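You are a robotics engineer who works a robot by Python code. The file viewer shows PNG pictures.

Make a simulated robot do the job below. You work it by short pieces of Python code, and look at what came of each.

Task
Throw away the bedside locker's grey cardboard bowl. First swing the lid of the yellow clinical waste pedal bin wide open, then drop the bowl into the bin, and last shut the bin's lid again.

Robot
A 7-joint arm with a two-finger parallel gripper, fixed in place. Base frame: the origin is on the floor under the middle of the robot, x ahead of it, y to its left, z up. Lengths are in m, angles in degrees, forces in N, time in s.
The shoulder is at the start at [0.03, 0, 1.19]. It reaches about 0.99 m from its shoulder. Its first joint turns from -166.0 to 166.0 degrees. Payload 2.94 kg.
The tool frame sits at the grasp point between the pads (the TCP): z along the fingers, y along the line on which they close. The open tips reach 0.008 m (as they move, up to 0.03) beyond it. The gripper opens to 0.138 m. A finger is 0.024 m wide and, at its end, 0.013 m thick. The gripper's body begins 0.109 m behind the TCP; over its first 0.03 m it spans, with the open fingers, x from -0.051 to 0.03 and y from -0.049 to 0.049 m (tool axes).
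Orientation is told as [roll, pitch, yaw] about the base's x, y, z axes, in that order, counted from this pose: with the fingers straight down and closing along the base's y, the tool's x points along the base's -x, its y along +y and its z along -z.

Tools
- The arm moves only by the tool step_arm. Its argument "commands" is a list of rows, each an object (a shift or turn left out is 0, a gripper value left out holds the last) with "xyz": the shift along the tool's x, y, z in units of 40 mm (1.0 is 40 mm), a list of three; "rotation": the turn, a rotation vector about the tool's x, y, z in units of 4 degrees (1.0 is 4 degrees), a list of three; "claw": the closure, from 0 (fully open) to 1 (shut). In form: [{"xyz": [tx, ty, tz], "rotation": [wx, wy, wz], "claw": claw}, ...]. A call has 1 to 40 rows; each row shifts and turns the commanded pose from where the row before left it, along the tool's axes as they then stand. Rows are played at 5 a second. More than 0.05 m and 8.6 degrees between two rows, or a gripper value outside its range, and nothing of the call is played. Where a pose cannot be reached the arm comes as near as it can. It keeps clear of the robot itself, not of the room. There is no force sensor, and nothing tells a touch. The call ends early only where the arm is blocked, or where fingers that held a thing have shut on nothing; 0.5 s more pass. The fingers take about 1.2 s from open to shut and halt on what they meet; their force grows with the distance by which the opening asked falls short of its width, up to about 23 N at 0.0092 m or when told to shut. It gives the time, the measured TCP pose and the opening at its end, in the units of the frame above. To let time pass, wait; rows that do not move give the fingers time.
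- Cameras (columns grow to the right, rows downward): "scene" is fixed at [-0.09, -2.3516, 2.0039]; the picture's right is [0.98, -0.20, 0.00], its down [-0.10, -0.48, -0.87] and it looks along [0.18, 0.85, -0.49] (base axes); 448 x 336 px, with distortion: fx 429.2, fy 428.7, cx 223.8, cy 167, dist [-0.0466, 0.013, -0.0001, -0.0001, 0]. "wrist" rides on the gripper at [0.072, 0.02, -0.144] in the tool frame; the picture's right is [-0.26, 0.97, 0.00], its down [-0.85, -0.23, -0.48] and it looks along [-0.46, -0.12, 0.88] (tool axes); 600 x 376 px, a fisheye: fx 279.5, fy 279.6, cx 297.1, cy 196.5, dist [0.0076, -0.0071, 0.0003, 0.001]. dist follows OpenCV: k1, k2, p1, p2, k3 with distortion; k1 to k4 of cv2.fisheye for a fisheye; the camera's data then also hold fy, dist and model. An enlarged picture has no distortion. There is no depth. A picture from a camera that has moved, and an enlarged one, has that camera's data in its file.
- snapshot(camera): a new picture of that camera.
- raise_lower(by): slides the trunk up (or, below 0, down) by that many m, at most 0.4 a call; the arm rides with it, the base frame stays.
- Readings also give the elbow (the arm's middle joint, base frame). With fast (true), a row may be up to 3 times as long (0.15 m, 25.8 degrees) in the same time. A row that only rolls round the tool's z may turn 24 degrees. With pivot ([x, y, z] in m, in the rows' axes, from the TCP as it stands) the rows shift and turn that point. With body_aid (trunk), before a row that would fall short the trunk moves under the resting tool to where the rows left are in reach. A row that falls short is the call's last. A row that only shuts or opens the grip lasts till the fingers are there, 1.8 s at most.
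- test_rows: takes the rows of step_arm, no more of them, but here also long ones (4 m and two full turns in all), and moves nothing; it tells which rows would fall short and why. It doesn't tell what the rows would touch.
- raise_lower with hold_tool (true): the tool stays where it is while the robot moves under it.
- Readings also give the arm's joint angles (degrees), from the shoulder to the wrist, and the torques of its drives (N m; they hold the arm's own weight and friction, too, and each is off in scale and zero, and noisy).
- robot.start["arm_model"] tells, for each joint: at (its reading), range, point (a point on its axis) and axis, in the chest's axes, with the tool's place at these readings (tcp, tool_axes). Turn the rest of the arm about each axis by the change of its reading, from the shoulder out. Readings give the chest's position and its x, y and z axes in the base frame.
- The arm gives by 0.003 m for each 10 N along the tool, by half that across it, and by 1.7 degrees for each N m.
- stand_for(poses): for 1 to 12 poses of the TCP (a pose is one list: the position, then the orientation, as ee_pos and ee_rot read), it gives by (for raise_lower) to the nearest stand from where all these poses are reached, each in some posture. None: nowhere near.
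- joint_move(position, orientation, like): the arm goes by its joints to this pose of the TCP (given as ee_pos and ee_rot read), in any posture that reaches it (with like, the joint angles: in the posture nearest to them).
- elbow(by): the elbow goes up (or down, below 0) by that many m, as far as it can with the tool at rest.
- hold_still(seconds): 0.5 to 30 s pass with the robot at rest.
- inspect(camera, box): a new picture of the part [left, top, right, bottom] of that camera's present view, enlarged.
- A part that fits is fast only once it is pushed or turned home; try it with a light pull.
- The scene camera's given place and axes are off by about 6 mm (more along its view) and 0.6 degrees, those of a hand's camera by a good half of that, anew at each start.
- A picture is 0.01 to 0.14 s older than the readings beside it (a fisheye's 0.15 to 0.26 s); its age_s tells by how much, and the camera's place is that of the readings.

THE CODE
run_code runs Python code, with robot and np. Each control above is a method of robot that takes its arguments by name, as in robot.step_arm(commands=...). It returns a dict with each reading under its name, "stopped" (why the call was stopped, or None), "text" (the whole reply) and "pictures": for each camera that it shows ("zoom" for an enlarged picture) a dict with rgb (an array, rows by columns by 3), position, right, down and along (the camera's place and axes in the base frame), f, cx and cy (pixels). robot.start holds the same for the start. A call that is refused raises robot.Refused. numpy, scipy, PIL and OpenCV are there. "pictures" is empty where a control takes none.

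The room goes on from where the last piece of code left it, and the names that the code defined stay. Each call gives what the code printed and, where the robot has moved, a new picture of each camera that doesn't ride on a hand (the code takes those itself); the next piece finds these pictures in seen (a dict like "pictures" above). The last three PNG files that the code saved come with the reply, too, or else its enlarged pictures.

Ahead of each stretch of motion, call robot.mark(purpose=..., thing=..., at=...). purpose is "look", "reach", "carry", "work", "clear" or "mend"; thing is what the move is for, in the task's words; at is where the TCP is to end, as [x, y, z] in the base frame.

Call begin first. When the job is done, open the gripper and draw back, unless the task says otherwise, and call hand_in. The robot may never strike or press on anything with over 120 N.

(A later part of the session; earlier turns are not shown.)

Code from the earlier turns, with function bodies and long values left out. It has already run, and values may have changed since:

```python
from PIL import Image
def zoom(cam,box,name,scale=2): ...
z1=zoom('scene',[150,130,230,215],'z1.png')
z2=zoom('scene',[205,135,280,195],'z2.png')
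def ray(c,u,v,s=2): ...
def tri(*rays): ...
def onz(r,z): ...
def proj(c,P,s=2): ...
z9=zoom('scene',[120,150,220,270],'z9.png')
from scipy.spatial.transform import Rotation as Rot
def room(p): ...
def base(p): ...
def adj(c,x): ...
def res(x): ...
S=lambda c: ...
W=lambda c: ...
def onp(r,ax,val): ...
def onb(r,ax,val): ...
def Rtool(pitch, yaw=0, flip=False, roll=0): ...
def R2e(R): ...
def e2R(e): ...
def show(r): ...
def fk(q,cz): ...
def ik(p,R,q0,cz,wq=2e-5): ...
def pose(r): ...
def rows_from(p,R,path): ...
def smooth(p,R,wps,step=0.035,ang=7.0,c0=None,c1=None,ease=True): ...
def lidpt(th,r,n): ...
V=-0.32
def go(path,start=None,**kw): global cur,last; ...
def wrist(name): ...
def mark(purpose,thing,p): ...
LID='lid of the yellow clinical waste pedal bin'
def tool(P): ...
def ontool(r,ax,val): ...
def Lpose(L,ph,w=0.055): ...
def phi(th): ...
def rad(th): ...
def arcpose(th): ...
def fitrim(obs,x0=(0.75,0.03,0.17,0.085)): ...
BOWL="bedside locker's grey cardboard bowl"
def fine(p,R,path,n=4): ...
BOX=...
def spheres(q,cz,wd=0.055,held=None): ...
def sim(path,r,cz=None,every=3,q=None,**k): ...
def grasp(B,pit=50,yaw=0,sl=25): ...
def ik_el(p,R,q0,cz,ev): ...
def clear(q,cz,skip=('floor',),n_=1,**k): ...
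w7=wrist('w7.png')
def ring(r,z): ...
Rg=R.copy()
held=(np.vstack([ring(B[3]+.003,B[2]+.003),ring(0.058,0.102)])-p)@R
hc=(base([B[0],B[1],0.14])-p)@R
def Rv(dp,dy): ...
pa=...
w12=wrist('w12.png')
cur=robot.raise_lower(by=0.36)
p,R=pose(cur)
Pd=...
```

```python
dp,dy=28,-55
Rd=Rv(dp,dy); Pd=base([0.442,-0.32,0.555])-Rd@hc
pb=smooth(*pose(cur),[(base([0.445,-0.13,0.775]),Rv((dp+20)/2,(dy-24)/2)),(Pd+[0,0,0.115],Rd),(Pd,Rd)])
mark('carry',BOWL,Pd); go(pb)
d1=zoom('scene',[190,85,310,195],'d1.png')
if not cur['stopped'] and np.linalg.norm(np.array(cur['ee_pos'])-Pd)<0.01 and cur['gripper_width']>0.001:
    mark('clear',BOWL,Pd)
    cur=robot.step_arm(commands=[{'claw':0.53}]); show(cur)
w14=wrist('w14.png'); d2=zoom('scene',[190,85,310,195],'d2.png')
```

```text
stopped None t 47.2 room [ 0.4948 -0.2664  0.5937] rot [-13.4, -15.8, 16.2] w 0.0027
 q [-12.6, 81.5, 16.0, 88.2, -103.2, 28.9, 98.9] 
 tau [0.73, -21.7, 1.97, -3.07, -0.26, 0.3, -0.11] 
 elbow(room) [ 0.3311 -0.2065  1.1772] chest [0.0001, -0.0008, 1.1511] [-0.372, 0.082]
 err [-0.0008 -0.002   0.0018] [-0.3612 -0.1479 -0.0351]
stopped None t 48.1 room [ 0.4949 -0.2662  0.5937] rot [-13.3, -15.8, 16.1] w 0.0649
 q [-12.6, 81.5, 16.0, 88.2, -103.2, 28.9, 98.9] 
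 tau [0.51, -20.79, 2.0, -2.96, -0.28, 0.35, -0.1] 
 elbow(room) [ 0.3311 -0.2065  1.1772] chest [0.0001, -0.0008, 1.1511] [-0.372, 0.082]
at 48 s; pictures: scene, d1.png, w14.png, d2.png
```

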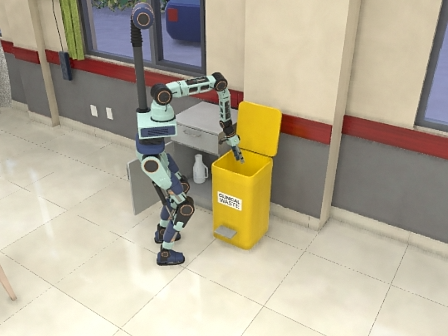

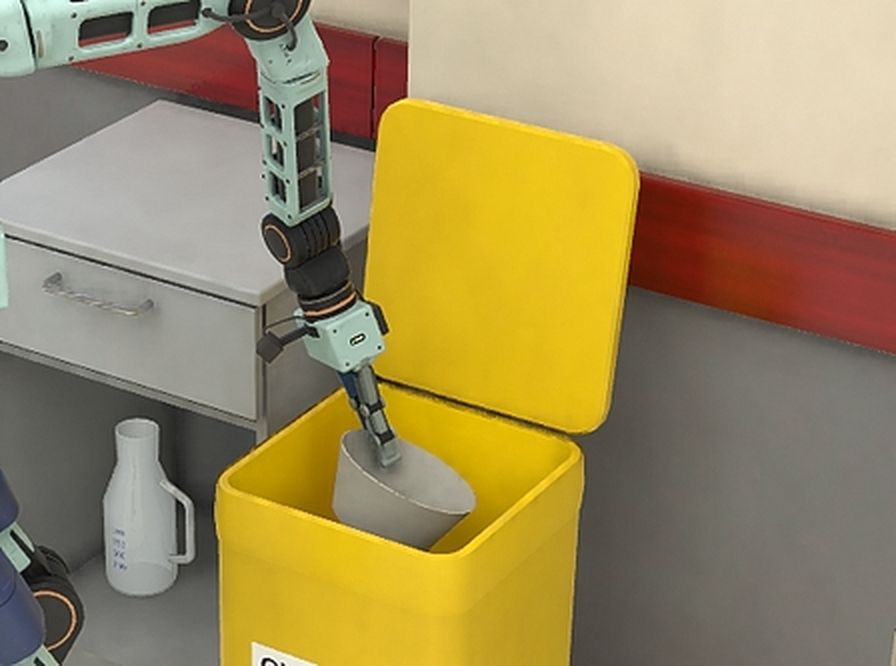

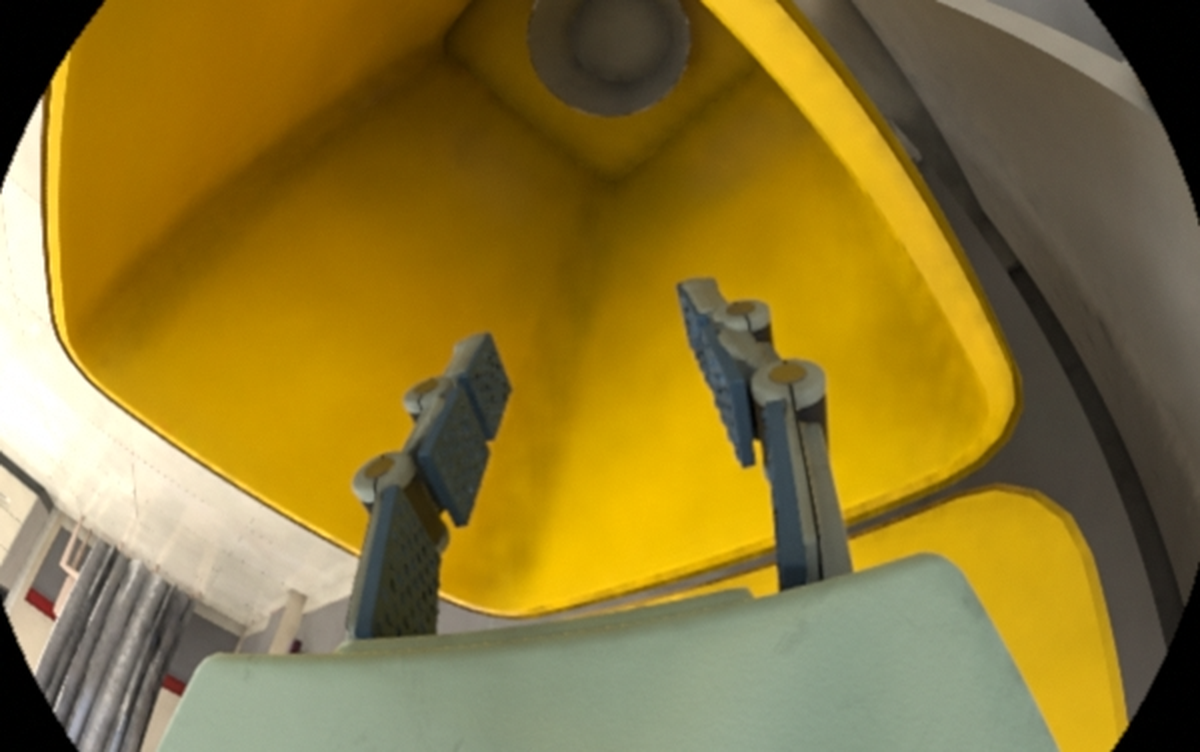

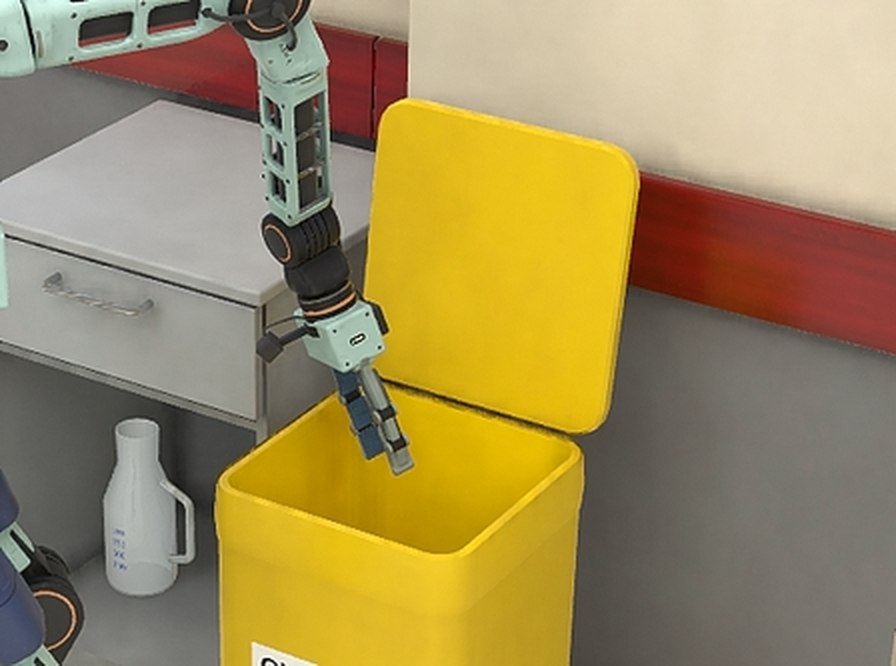

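```python
BOX.pop('lid',None)
for i,r_ in enumerate(np.linspace(0,0.338,9)[:-1]):
    a=lidpt(100,r_,0);b=lidpt(100,r_+0.0423,0)
    BOX['lid%d'%i]=([a[0],-0.483,a[1]],[b[0]+0.021,-0.157,b[1]])
def phi(th): return np.interp(th,[0,10,100],[20,22,75])
cz=cur['chest position'][2]; qc=np.array(cur['joint angles'])
Pl=base([0.635,V,1.005]); Rl=Rtool(74,roll=90)
cage=arcpose(98.5); print(room(cage[0]))
dn=smooth(Pl,Rl,[(cage[0]-cage[1][:,2]*0.04,cage[1]),cage[:2]],step=0.022)
ths=[96,92,87,82,77,72,67,62,57,52,47,42,37,32,27,22,17,12.5,8.5,5,2.5,0.5,-1,-2]
arc=[arcpose(t) for t in ths]
for ev in (-0.17,-0.12):
    q1,e=ik_el(Pl,Rl,np.array([-15,45,5,75,5,45,60.]),cz,ev);print('ev',ev,q1,e)
    for t in np.linspace(0,1,9):
        q=qc+(q1-qc)*t;print('  ',np.round(room(fk(q,cz)[0]),3),clear(q,cz,n_=1,wd=0.065))
    sim(fine(Pl,Rl,dn+arc,3),cur,q=q1,every=8)
```

```text
[ 0.6643 -0.32    0.9393]
ev -0.17 [-12.2863  46.0104   6.4486  68.0916   3.8059  52.0698  59.2334] 6.4416565468873404e-09
   [ 0.496 -0.265  0.592] [(0.035, 'finger', 'binL')]
   [ 0.51  -0.31   0.638] [(0.036, 'finger', 'binB')]
   [ 0.52  -0.342  0.684] [(0.038, 'finger', 'lid0')]
   [ 0.529 -0.362  0.731] [(0.035, 'finger', 'lid1')]
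   [ 0.54  -0.371  0.779] [(0.032, 'finger', 'lid2')]
   [ 0.556 -0.369  0.827] [(0.023, 'finger', 'lid4')]
   [ 0.578 -0.359  0.879] [(0.007, 'finger', 'lid5')]
   [ 0.605 -0.342  0.938] [(-0.007, 'finger', 'lid7')]
   [ 0.635 -0.32   1.005] [(0.042, 'finger', 'lid7')]
0 [-12.  46.   6.  68.   4.  52.  59.] e0.000 tcp [ 0.637 -0.32   1.003] el [ 0.26 -0.17  1.37] wr [ 0.56 -0.32  1.26] [(0.038, 'finger', 'lid7')]
8 [-14.  52.   6.  63.   3.  51.  60.] e0.000 tcp [ 0.658 -0.32   0.966] el [ 0.29 -0.18  1.34] wr [ 0.58 -0.32  1.23] [(0.008, 'finger', 'lid7')]
16 [-13.  53.   7.  66.   4.  46.  59.] e0.000 tcp [ 0.655 -0.32   0.941] el [ 0.29 -0.18  1.34] wr [ 0.58 -0.32  1.2 ] [(-0.002, 'finger', 'lid7')]
24 [-3. 42. 13. 90.  8. 29. 49.] e0.000 tcp [ 0.591 -0.32   0.943] el [ 0.22 -0.19  1.4 ] wr [ 0.48 -0.32  1.19] [(0.009, 'finger', 'lid7')]
32 [ 19.  39.  30. 110.  13.  12.  34.] e0.000 tcp [ 0.518 -0.32   0.931] el [ 0.14 -0.24  1.41] wr [ 0.38 -0.32  1.16] [(0.081, 'finger', 'lid6')]
40 [ 45.  48.  48. 124.   7.  -2.  23.] e0.000 tcp [ 0.45  -0.32   0.902] el [ 0.05 -0.3   1.38] wr [ 0.28 -0.32  1.11] [(0.144, 'finger', 'lid6')]
48 [ 64.  64.  53. 130.  -6. -10.  14.] e0.000 tcp [ 0.39 -0.32  0.86] el [-0.06 -0.34  1.29] wr [ 0.19 -0.32  1.04] [(0.197, 'finger', 'lid4')]
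56 [ 80.  83.  50. 129. -21.  -7.   4.] e0.000 tcp [ 0.341 -0.32   0.805] el [-0.16 -0.33  1.17] wr [ 0.12 -0.32  0.96] [(0.147, 'finger', 'binF')]
64 [ 97. 103.  47. 120. -33.   7.  -7.] e0.000 tcp [ 0.299 -0.32   0.743] el [-0.24 -0.25  1.05] wr [ 0.06 -0.32  0.87] [(0.081, 'finger', 'binF')]
72 [110. 117.  45. 108. -35.  23. -20.] e0.000 tcp [ 0.27  -0.32   0.684] el [-0.25 -0.17  0.97] wr [ 0.02 -0.32  0.78] [(0.025, 'finger', 'binF')]
80 [106. 118.  41. 100. -15.  25. -41.] e0.000 tcp [ 0.264 -0.32   0.646] el [-0.23 -0.19  0.96] wr [ 0.01 -0.32  0.74] [(0.002, 'finger', 'binF')]
86 [103. 118.  40.  97.  -6.  26. -48.] e0.000 tcp [ 0.264 -0.32   0.632] el [-0.23 -0.2   0.96] wr [ 0.01 -0.32  0.73] [(0.002, 'finger', 'binF')]
ev -0.12 [-27.0371  47.2993 -20.0915  68.097   27.8863  55.1082  45.9804] 1.688206511347973e-11
   [ 0.496 -0.265  0.592] [(0.035, 'finger', 'binL')]
   [ 0.492 -0.322  0.634] [(0.056, 'finger', 'binB')]
   [ 0.488 -0.361  0.681] [(0.069, 'finger', 'binB')]
   [ 0.488 -0.383  0.728] [(0.066, 'hand', 'lid4')]
   [ 0.496 -0.39   0.775] [(0.061, 'hand', 'lid5')]
   [ 0.515 -0.384  0.822] [(0.054, 'hand', 'lid7')]
   [ 0.546 -0.368  0.872] [(0.041, 'finger', 'lid5')]
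   [ 0.587 -0.346  0.932] [(0.01, 'finger', 'lid6')]
   [ 0.635 -0.32   1.005] [(0.042, 'finger', 'lid7')]
0 [-27.  48. -20.  68.  28.  55.  46.] e0.000 tcp [ 0.637 -0.32   1.003] el [ 0.29 -0.12  1.37] wr [ 0.56 -0.32  1.26] [(0.038, 'finger', 'lid7')]
8 [-27.  53. -19.  63.  29.  54.  47.] e0.000 tcp [ 0.658 -0.32   0.966] el [ 0.31 -0.13  1.34] wr [ 0.58 -0.32  1.23] [(0.008, 'finger', 'lid7')]
16 [-26.  54. -18.  66.  30.  49.  45.] e0.000 tcp [ 0.655 -0.32   0.941] el [ 0.31 -0.13  1.34] wr [ 0.58 -0.32  1.2 ] [(-0.002, 'finger', 'lid7')]
24 [-19.  42. -11.  90.  37.  34.  29.] e0.000 tcp [ 0.591 -0.32   0.943] el [ 0.26 -0.14  1.4 ] wr [ 0.48 -0.32  1.19] [(0.009, 'finger', 'lid7')]
32 [  3.  35.   9. 110.  54.  18.  -1.] e0.000 tcp [ 0.518 -0.32   0.931] el [ 0.18 -0.19  1.43] wr [ 0.38 -0.32  1.16] [(0.081, 'finger', 'lid6')]
40 [ 32.  40.  32. 124. 103.  12. -66.] e0.000 tcp [ 0.45  -0.32   0.902] el [ 0.1  -0.26  1.41] wr [ 0.28 -0.32  1.11] [(0.144, 'finger', 'lid6')]
48 [ 34.  46.  20. 130. 115.  32. -91.] e0.000 tcp [ 0.39 -0.32  0.86] el [ 0.09 -0.29  1.38] wr [ 0.19 -0.32  1.04] [(0.197, 'finger', 'lid4')]
56 [  41.   60.   13.  129.  110.   46. -104.] e0.000 tcp [ 0.341 -0.32   0.805] el [ 0.05 -0.35  1.3 ] wr [ 0.12 -0.32  0.96] [(0.147, 'finger', 'binF')]
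64 [  48.   75.    8.  120.   99.   56. -108.] e0.000 tcp [ 0.299 -0.32   0.743] el [ 0.01 -0.38  1.21] wr [ 0.06 -0.32  0.87] [(0.081, 'finger', 'binF')]
72 [  52.   88.    5.  108.   91.   63. -107.] e0.000 tcp [ 0.27  -0.32   0.684] el [-0.02 -0.38  1.13] wr [ 0.02 -0.32  0.78] [(0.025, 'finger', 'binF')]
80 [  52.   95.    4.  100.   89.   65. -106.] e0.000 tcp [ 0.264 -0.32   0.646] el [-0.02 -0.37  1.09] wr [ 0.01 -0.32  0.74] [(0.002, 'finger', 'binF')]
86 [  52.   97.    4.   97.   89.   65. -105.] e0.000 tcp [ 0.264 -0.32   0.632] el [-0.02 -0.37  1.07] wr [ 0.01 -0.32  0.73] [(0.002, 'finger', 'binF')]
at 48 s; pictures: none, as the robot has not moved
```

```python
V=-0.37
def Lpose(L,ph,w=0.055,g=0):
    R=Rtool(ph,roll=90)@Rot.from_euler('y',g,degrees=True).as_matrix(); return (base([L[0],V,L[1]])-R@np.array([0,-w/2,0.03]),R,None)
def gam(th): return np.interp(th,[10,45],[0,GM])
def arcpose(th): return Lpose(lidpt(th,rad(th),-0.001),phi(th),g=gam(th))
def rad(th): return np.interp(th,[0,6,25],[0.322,0.322,0.298])
for GM in (8,):
  cage=arcpose(98.5); print(room(cage[0]),room(cage[1][:,2]))
  Rl=cage[1]; Pl=base([0.58,V-0.01,1.02])
  dn=smooth(Pl,Rl,[(base([0.638,V-0.012,1.003]),Rl),(cage[0]-cage[1][:,2]*0.03,cage[1]),cage[:2]],step=0.025)
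  arc=[arcpose(t) for t in ths]
  for ev in (-0.18,-0.15):
    q1,e=ik_el(Pl,Rl,np.array([-15,45,5,75,5,45,60.]),cz,ev);print('ev',ev,q1,e)
    for t in np.linspace(0,1,9):
        q=qc+(q1-qc)*t;print('  ',np.round(room(fk(q,cz)[0]),3),clear(q,cz,n_=1,wd=0.065))
    sim(fine(Pl,Rl,dn+arc,3),cur,q=q1,every=7)
```

```text
[ 0.6644 -0.3742  0.939 ] [ 0.271   0.1392 -0.9525]
ev -0.18 [-13.2165  47.8401 -14.3839  63.6047  29.9445  65.5775  36.2625] 2.6910832250017085e-09
   [ 0.496 -0.265  0.592] [(0.035, 'finger', 'binL')]
   [ 0.486 -0.336  0.637] [(0.061, 'finger', 'binB')]
   [ 0.472 -0.386  0.686] [(0.078, 'finger', 'binR')]
   [ 0.46  -0.414  0.734] [(0.085, 'hand', 'lid4')]
   [ 0.457 -0.424  0.78 ] [(0.087, 'hand', 'lid6')]
   [ 0.468 -0.421  0.826] [(0.089, 'hand', 'lid7')]
   [ 0.495 -0.41   0.878] [(0.092, 'finger', 'lid5')]
   [ 0.534 -0.396  0.941] [(0.061, 'finger', 'lid6')]
   [ 0.58 -0.38  1.02] [(0.063, 'finger', 'lid7')]
0 [-13.  48. -14.  62.  30.  66.  37.] e0.000 tcp [ 0.584 -0.38   1.02 ] el [ 0.27 -0.18  1.36] wr [ 0.51 -0.42  1.28] [(0.062, 'finger', 'lid7')]
7 [-14.  57. -14.  49.  30.  70.  42.] e0.000 tcp [ 0.627 -0.382  1.009] el [ 0.29 -0.19  1.32] wr [ 0.55 -0.42  1.27] [(0.045, 'finger', 'lid7')]
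14 [-14.  64. -14.  40.  30.  70.  44.] e0.000 tcp [ 0.655 -0.379  0.97 ] el [ 0.31 -0.2   1.28] wr [ 0.58 -0.42  1.23] [(0.009, 'finger', 'lid7')]
21 [-15.  66. -13.  42.  31.  66.  43.] e0.000 tcp [ 0.66  -0.374  0.94 ] el [ 0.31 -0.2   1.27] wr [ 0.58 -0.41  1.2 ] [(0.0, 'finger', 'lid7')]
28 [-12.  53. -10.  68.  35.  53.  30.] e0.000 tcp [ 0.61  -0.374  0.943] el [ 0.28 -0.2   1.34] wr [ 0.51 -0.41  1.19] [(-0.01, 'finger', 'lid7')]
35 [-2. 44. -2. 89. 44. 41. 11.] e0.000 tcp [ 0.545 -0.374  0.937] el [ 0.22 -0.21  1.39] wr [ 0.42 -0.41  1.17] [(0.055, 'finger', 'lid7')]
42 [ 13.  41.   8. 103.  56.  34. -13.] e0.000 tcp [ 0.483 -0.374  0.918] el [ 0.16 -0.24  1.4 ] wr [ 0.33 -0.41  1.14] [(0.112, 'finger', 'lid6')]
49 [ 29.  45.  17. 112.  70.  32. -39.] e0.000 tcp [ 0.426 -0.374  0.888] el [ 0.11 -0.28  1.38] wr [ 0.24 -0.41  1.09] [(0.164, 'finger', 'lid5')]
56 [ 41.  53.  20. 116.  79.  34. -63.] e0.000 tcp [ 0.376 -0.374  0.847] el [ 0.05 -0.33  1.34] wr [ 0.17 -0.41  1.02] [(0.197, 'finger', 'binF')]
63 [ 50.  64.  20. 116.  85.  38. -83.] e0.000 tcp [ 0.336 -0.372  0.797] el [ 0.   -0.36  1.28] wr [ 0.11 -0.39  0.95] [(0.139, 'finger', 'binF')]
70 [ 57.  76.  17. 111.  84.  46. -94.] e0.000 tcp [ 0.299 -0.371  0.743] el [-0.04 -0.37  1.2 ] wr [ 0.06 -0.38  0.87] [(0.081, 'finger', 'binF')]
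77 [ 61.  88.  14. 102.  79.  53. -97.] e0.000 tcp [ 0.27  -0.37   0.691] el [-0.07 -0.37  1.13] wr [ 0.02 -0.37  0.79] [(0.031, 'finger', 'binF')]
84 [ 61.  94.  12.  94.  77.  56. -96.] e0.000 tcp [ 0.263 -0.37   0.654] el [-0.07 -0.37  1.09] wr [ 0.01 -0.37  0.75] [(0.005, 'finger', 'binF')]
91 [ 60.  97.  12.  90.  76.  57. -95.] e0.000 tcp [ 0.262 -0.37   0.634] el [-0.06 -0.36  1.07] wr [ 0.01 -0.37  0.73] [(0.004, 'finger', 'binF')]
92 [ 60.  98.  12.  90.  76.  57. -95.] e0.000 tcp [ 0.262 -0.37   0.632] el [-0.06 -0.36  1.07] wr [ 0.01 -0.37  0.72] [(0.004, 'finger', 'binF')]
ev -0.15 [-23.0306  51.223  -34.2746  63.6086  45.978   70.757   29.1193] 1.9189850236362627e-12
   [ 0.496 -0.265  0.592] [(0.035, 'finger', 'binL')]
   [ 0.469 -0.346  0.634] [(0.074, 'finger', 'binR')]
   [ 0.441 -0.401  0.683] [(0.072, 'finger', 'binR')]
   [ 0.42  -0.429  0.733] [(0.085, 'finger', 'binR')]
   [ 0.414 -0.436  0.779] [(0.103, 'wrist', 'lid7')]
   [ 0.429 -0.428  0.824] [(0.108, 'hand', 'lid7')]
   [ 0.465 -0.414  0.873] [(0.106, 'hand', 'lid7')]
   [ 0.519 -0.397  0.936] [(0.075, 'finger', 'lid6')]
   [ 0.58 -0.38  1.02] [(0.063, 'finger', 'lid7')]
0 [-23.  52. -34.  62.  46.  71.  30.] e0.000 tcp [ 0.584 -0.38   1.02 ] el [ 0.29 -0.15  1.35] wr [ 0.51 -0.42  1.28] [(0.062, 'finger', 'lid7')]
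7 [-21.  59. -33.  49.  47.  75.  36.] e0.000 tcp [ 0.627 -0.382  1.009] el [ 0.31 -0.17  1.31] wr [ 0.55 -0.42  1.27] [(0.045, 'finger', 'lid7')]
14 [-20.  66. -32.  40.  48.  74.  39.] e0.000 tcp [ 0.655 -0.379  0.97 ] el [ 0.32 -0.18  1.27] wr [ 0.58 -0.42  1.23] [(0.009, 'finger', 'lid7')]
21 [-21.  68. -32.  42.  49.  70.  38.] e0.000 tcp [ 0.66  -0.374  0.94 ] el [ 0.33 -0.18  1.26] wr [ 0.58 -0.41  1.2 ] [(0.0, 'finger', 'lid7')]
28 [-22.  56. -29.  68.  53.  59.  22.] e0.000 tcp [ 0.61  -0.374  0.943] el [ 0.3  -0.16  1.33] wr [ 0.51 -0.41  1.19] [(-0.01, 'finger', 'lid7')]
35 [-17.  47. -24.  89.  62.  50.   1.] e0.000 tcp [ 0.545 -0.374  0.937] el [ 0.26 -0.17  1.38] wr [ 0.42 -0.41  1.17] [(0.055, 'finger', 'lid7')]
42 [ -7.  43. -19. 103.  74.  47. -22.] e0.000 tcp [ 0.483 -0.374  0.918] el [ 0.23 -0.19  1.39] wr [ 0.33 -0.41  1.14] [(0.112, 'finger', 'lid6')]
49 [  3.  44. -16. 112.  87.  50. -45.] e0.000 tcp [ 0.426 -0.374  0.888] el [ 0.2  -0.23  1.38] wr [ 0.24 -0.41  1.09] [(0.164, 'finger', 'lid5')]
56 [ 12.  51. -14. 116.  95.  58. -65.] e0.000 tcp [ 0.376 -0.374  0.847] el [ 0.18 -0.28  1.35] wr [ 0.17 -0.41  1.02] [(0.197, 'finger', 'binF')]
63 [ 20.  62. -12. 116. 101.  66. -81.] e0.000 tcp [ 0.336 -0.372  0.797] el [ 0.16 -0.33  1.29] wr [ 0.11 -0.39  0.95] [(0.139, 'finger', 'binF')]
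70 [ 28.  75. -11. 111. 103.  75. -92.] e0.000 tcp [ 0.299 -0.371  0.743] el [ 0.12 -0.36  1.21] wr [ 0.06 -0.38  0.87] [(0.081, 'finger', 'binF')]
77 [ 34.  87. -11. 102. 102.  81. -97.] e0.000 tcp [ 0.27  -0.37   0.691] el [ 0.09 -0.38  1.14] wr [ 0.02 -0.37  0.79] [(0.031, 'finger', 'binF')]
84 [ 35.  94. -11.  94. 101.  82. -96.] e0.000 tcp [ 0.263 -0.37   0.654] el [ 0.07 -0.37  1.09] wr [ 0.01 -0.37  0.75] [(0.005, 'finger', 'binF')]
91 [ 36.  97. -10.  90. 101.  82. -96.] e0.000 tcp [ 0.262 -0.37   0.634] el [ 0.07 -0.37  1.07] wr [ 0.01 -0.37  0.73] [(0.004, 'finger', 'binF')]
92 [ 36.  98. -10.  90. 101.  82. -95.] e0.000 tcp [ 0.262 -0.37   0.632] el [ 0.07 -0.37  1.07] wr [ 0.01 -0.37  0.72] [(0.004, 'finger', 'binF')]
at 48 s; pictures: none, as the robot has not moved
```

```python
Pl=base([0.59,-0.38,1.018])
q1,e=ik_el(Pl,Rl,np.array([-15,45,5,75,5,45,60.]),cz,-0.177);print(q1,e,min(clear(qc+(q1-qc)*t,cz,wd=0.065)[0] for t in np.linspace(0,1,21)))
mark('reach',LID,cage[0])
cur=robot.joint_move(position=[float(a) for a in Pl],orientation=[float(a) for a in R2e(Rl)],like=[float(a) for a in q1]); show(cur)
w15=wrist('w15.png')
dn=smooth(*pose(cur),[(base([0.640,V-0.012,1.003]),Rl),(cage[0]-cage[1][:,2]*0.03,cage[1]),cage[:2]],step=0.025,c1=0.6)
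t=robot.test_rows(commands=rows_from(*pose(cur),dn+arc))['text'];print(t)
if 'every row' in t and np.abs(np.array(cur['joint angles'])-q1).max()<8: go(dn)
w16=wrist('w16.png'); d3=zoom('scene',[190,85,310,185],'d3.png')
```

```text
[-15.1212  49.8151 -17.6762  60.9239  32.6672  67.0561  36.0835] 9.517468022679291e-11 (0.035, 'finger', 'binL')
stopped None t 52.0 room [ 0.5901 -0.3802  1.0191] rot [15.9, 7.7, -42.8] w 0.0649
 q [-14.6, 49.9, -16.4, 60.6, 31.4, 67.0, 36.8] 
 tau [1.06, -22.41, -1.19, -8.52, 0.43, -0.24, -0.08] 
 elbow(room) [ 0.2722 -0.1806  1.3582] chest [0.0002, -0.0008, 1.1512] [-0.372, 0.082]
every row is in reach
stopped None t 53.7 room [ 0.6661 -0.3734  0.9379] rot [16.2, 7.6, -42.5] w 0.0549
 q [-15.4, 67.7, -14.7, 39.0, 31.7, 68.1, 43.9] 
 tau [0.05, -26.07, -1.13, -8.79, 0.49, -0.34, -0.07] 
 elbow(room) [ 0.3154 -0.1993  1.2595] chest [0.0001, -0.0008, 1.1512] [-0.372, 0.082]
 err [ 0.0017  0.0008 -0.0011] [ 0.0601 -0.1814  0.2749]
at 54 s; pictures: scene, w15.png, w16.png, d3.png
```

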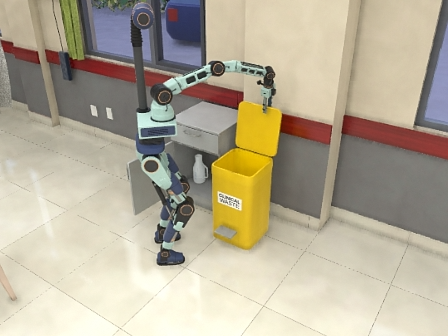

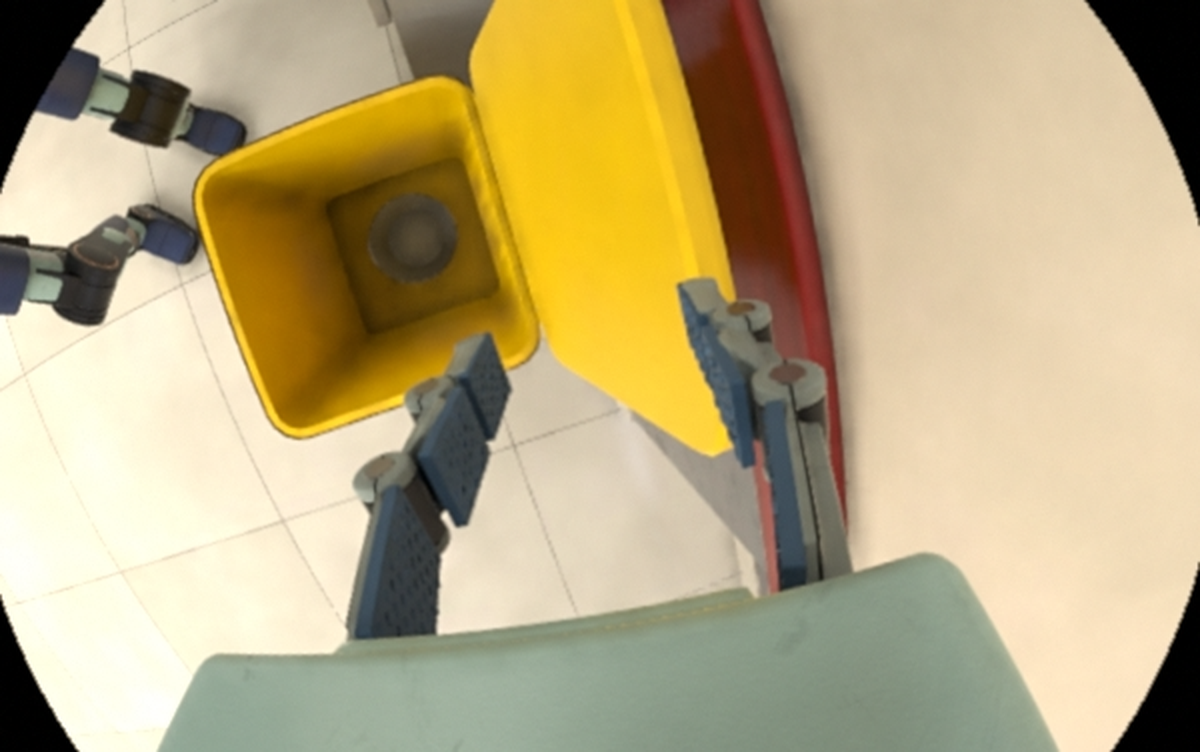

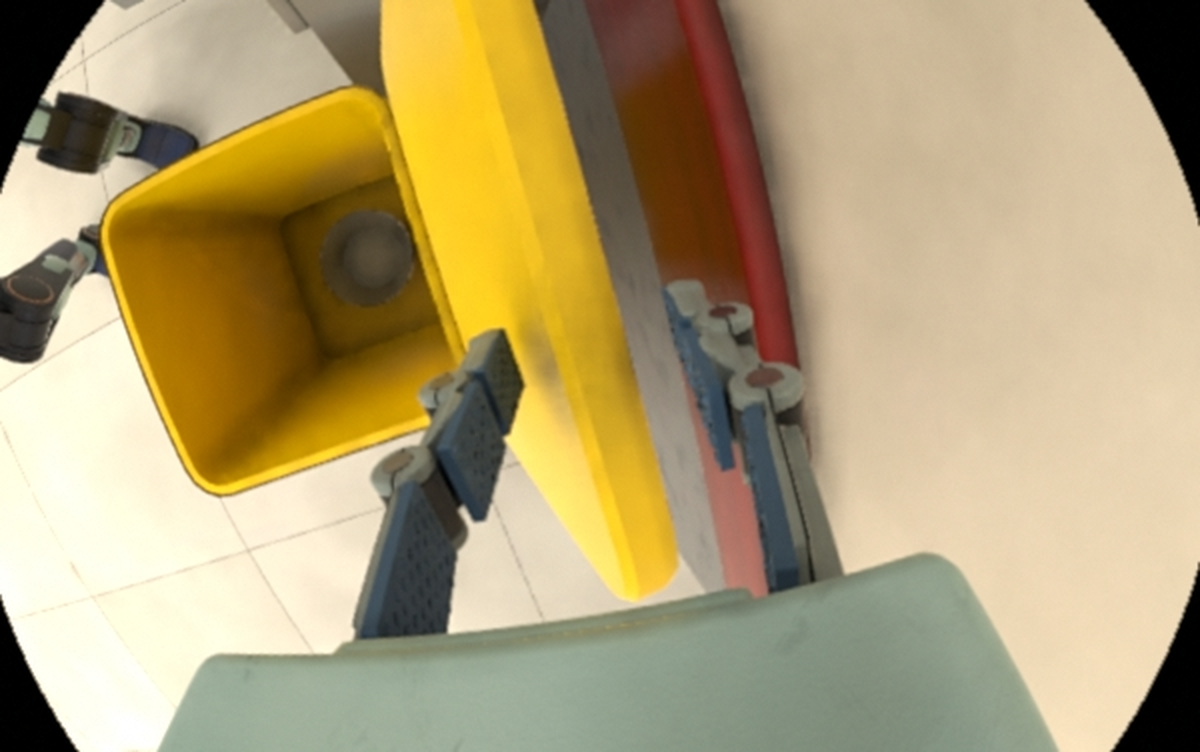

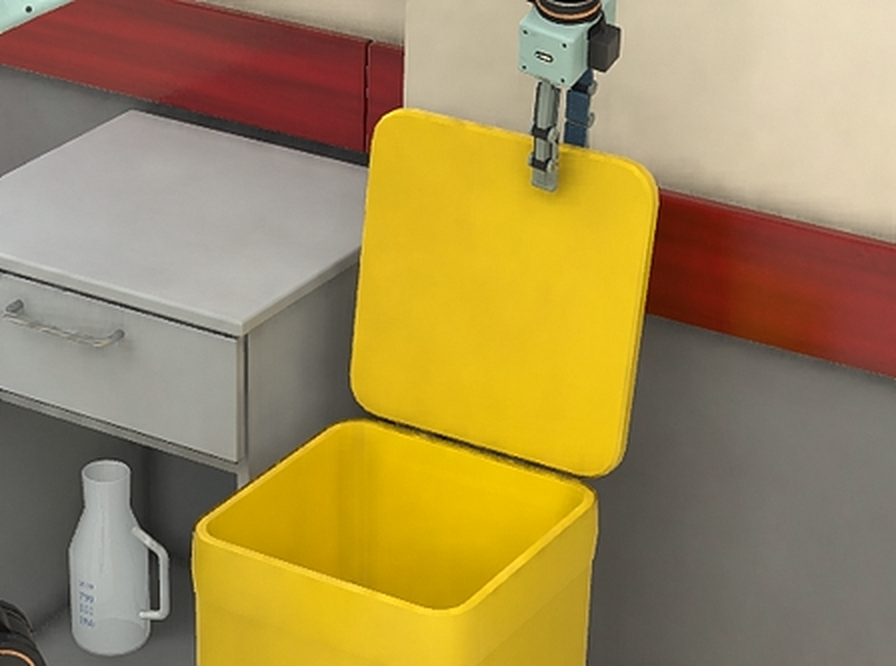

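```python
mark('work',LID,arc[-1][0]); go(arc)
w17=wrist('w17.png'); d4=zoom('scene',[205,135,280,195],'d4.png')
```

```text
stopped None t 59.0 room [ 0.2603 -0.3693  0.6314] rot [70.2, 0.1, -45.2] w 0.0549
 q [57.8, 97.5, 9.1, 90.0, 79.4, 59.6, -95.9] 
 tau [0.73, -17.25, 2.63, 0.78, -0.16, 1.42, -0.13] 
 elbow(room) [-0.0506 -0.366   1.0709] chest [0.0001, -0.0008, 1.1518] [-0.372, 0.082]
 err [-0.0022  0.0007 -0.0005] [ 0.212  -0.0711 -0.2002]
at 59 s; pictures: scene, w17.png, d4.png
```

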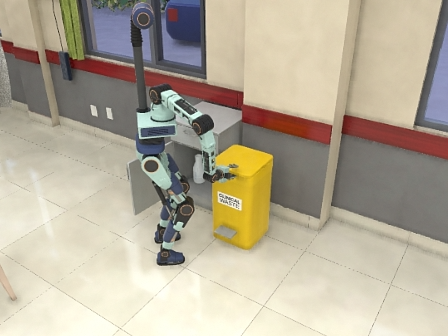

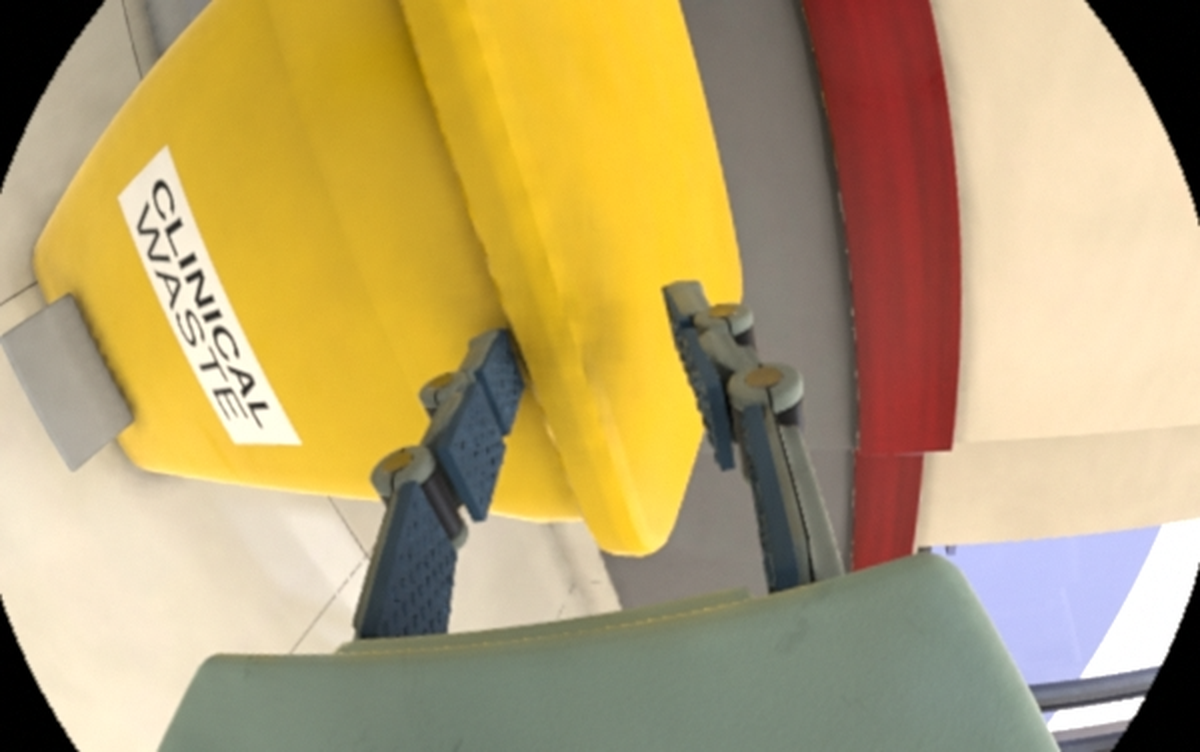

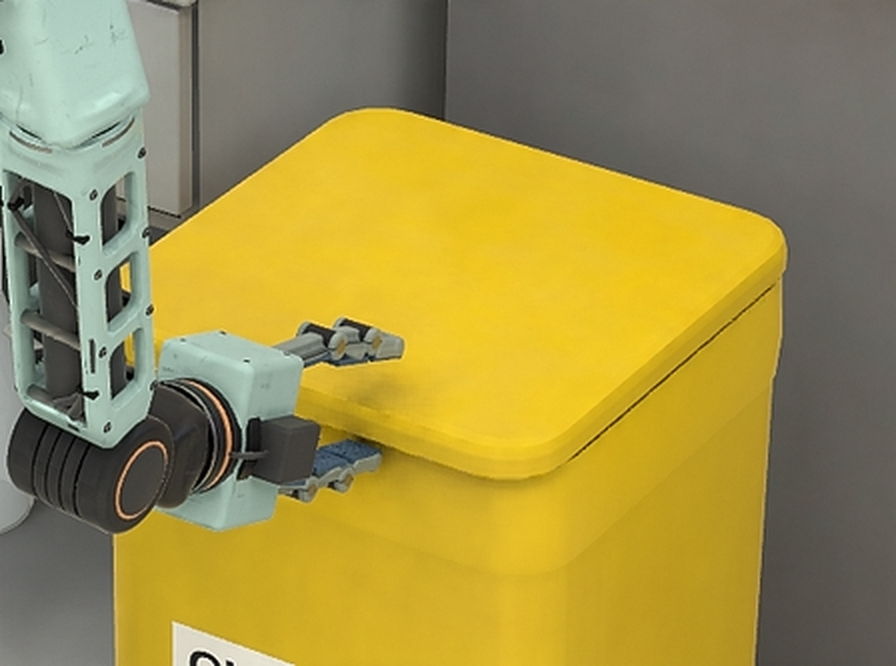

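```python
p,R=pose(cur)
pa=smooth(p,R,[(p-R[:,2]*0.12,R)],step=0.03)
pa=[(a,b,None if i<1 else 0.0) for i,(a,b,c) in enumerate(pa)]
t=robot.test_rows(commands=rows_from(p,R,pa))['text'];print(t)
if 'every row' in t:
    mark('clear',LID,pa[-1][0]); go(pa)
e1=zoom('scene',[205,135,280,195],'e1.png'); e2=zoom('scene',[150,130,230,215],'e2.png'); e3=zoom('scene',[120,150,220,270],'e3.png')
import os
for f_ in ('e1.png','e2.png','e3.png'): os.remove(f_)
Image.fromarray(np.vstack([np.hstack([z2['rgb'],z1['rgb'],z9['rgb']]),np.hstack([e1['rgb'],e2['rgb'],e3['rgb']])])).save('cmp.png')
print('bottle handle before/after',proj(w12,base([0.7413,0.1858,0.1633])),proj(w7,base([0.7413,0.1858,0.1633])))
```

```text
every row is in reach
stopped None t 60.5 room [ 0.148  -0.3672  0.6732] rot [69.9, 0.4, -45.2] w 0.1374
 q [66.0, 90.1, 0.5, 94.0, 70.5, 68.0, -93.6] 
 tau [0.64, -17.53, 1.5, -0.13, -0.32, 1.6, 0.01] 
 elbow(room) [-0.1075 -0.3568  1.1161] chest [0.0001, -0.0008, 1.1518] [-0.372, 0.082]
 err [0.0006 0.0018 0.0012] [0.0015 0.4243 0.0013]
bottle handle before/after [[845.5581 409.5237]] [[703.6983 189.1904]]
at 61 s; pictures: scene, cmp.png
```

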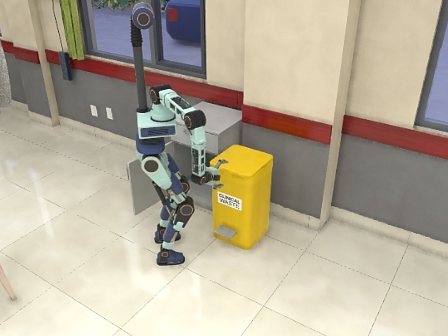

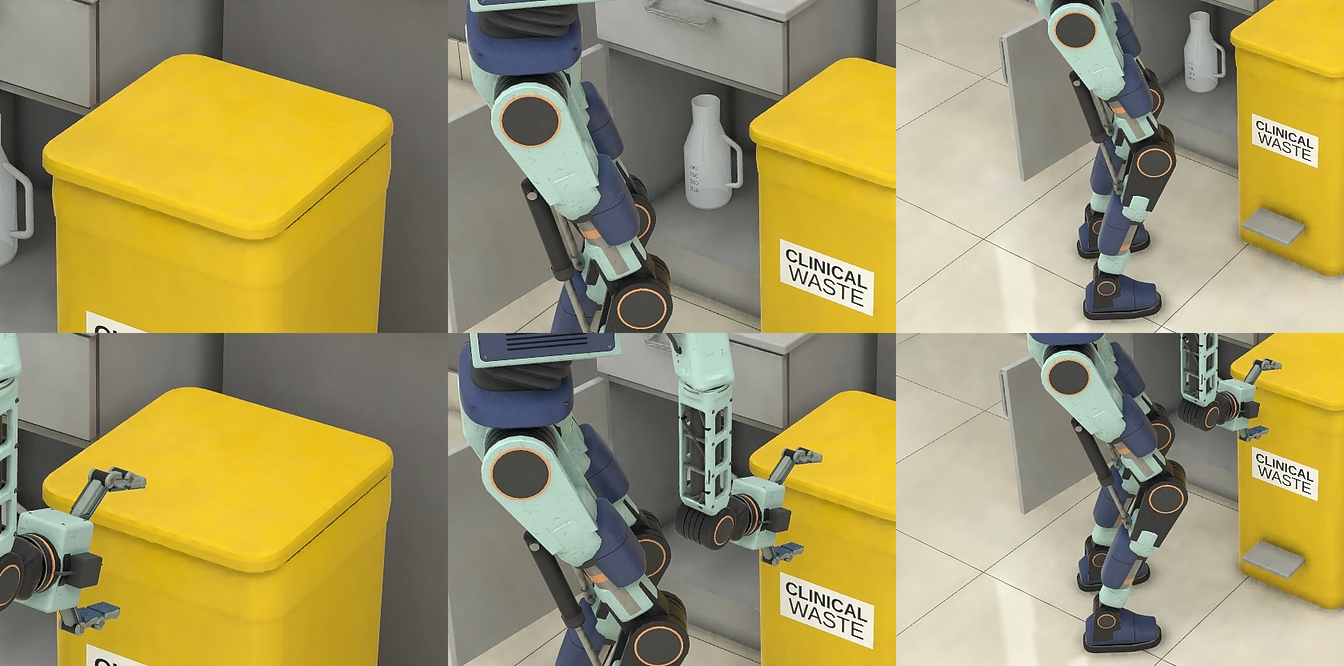

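Request:
hand_in()

```text
Handed in.
```

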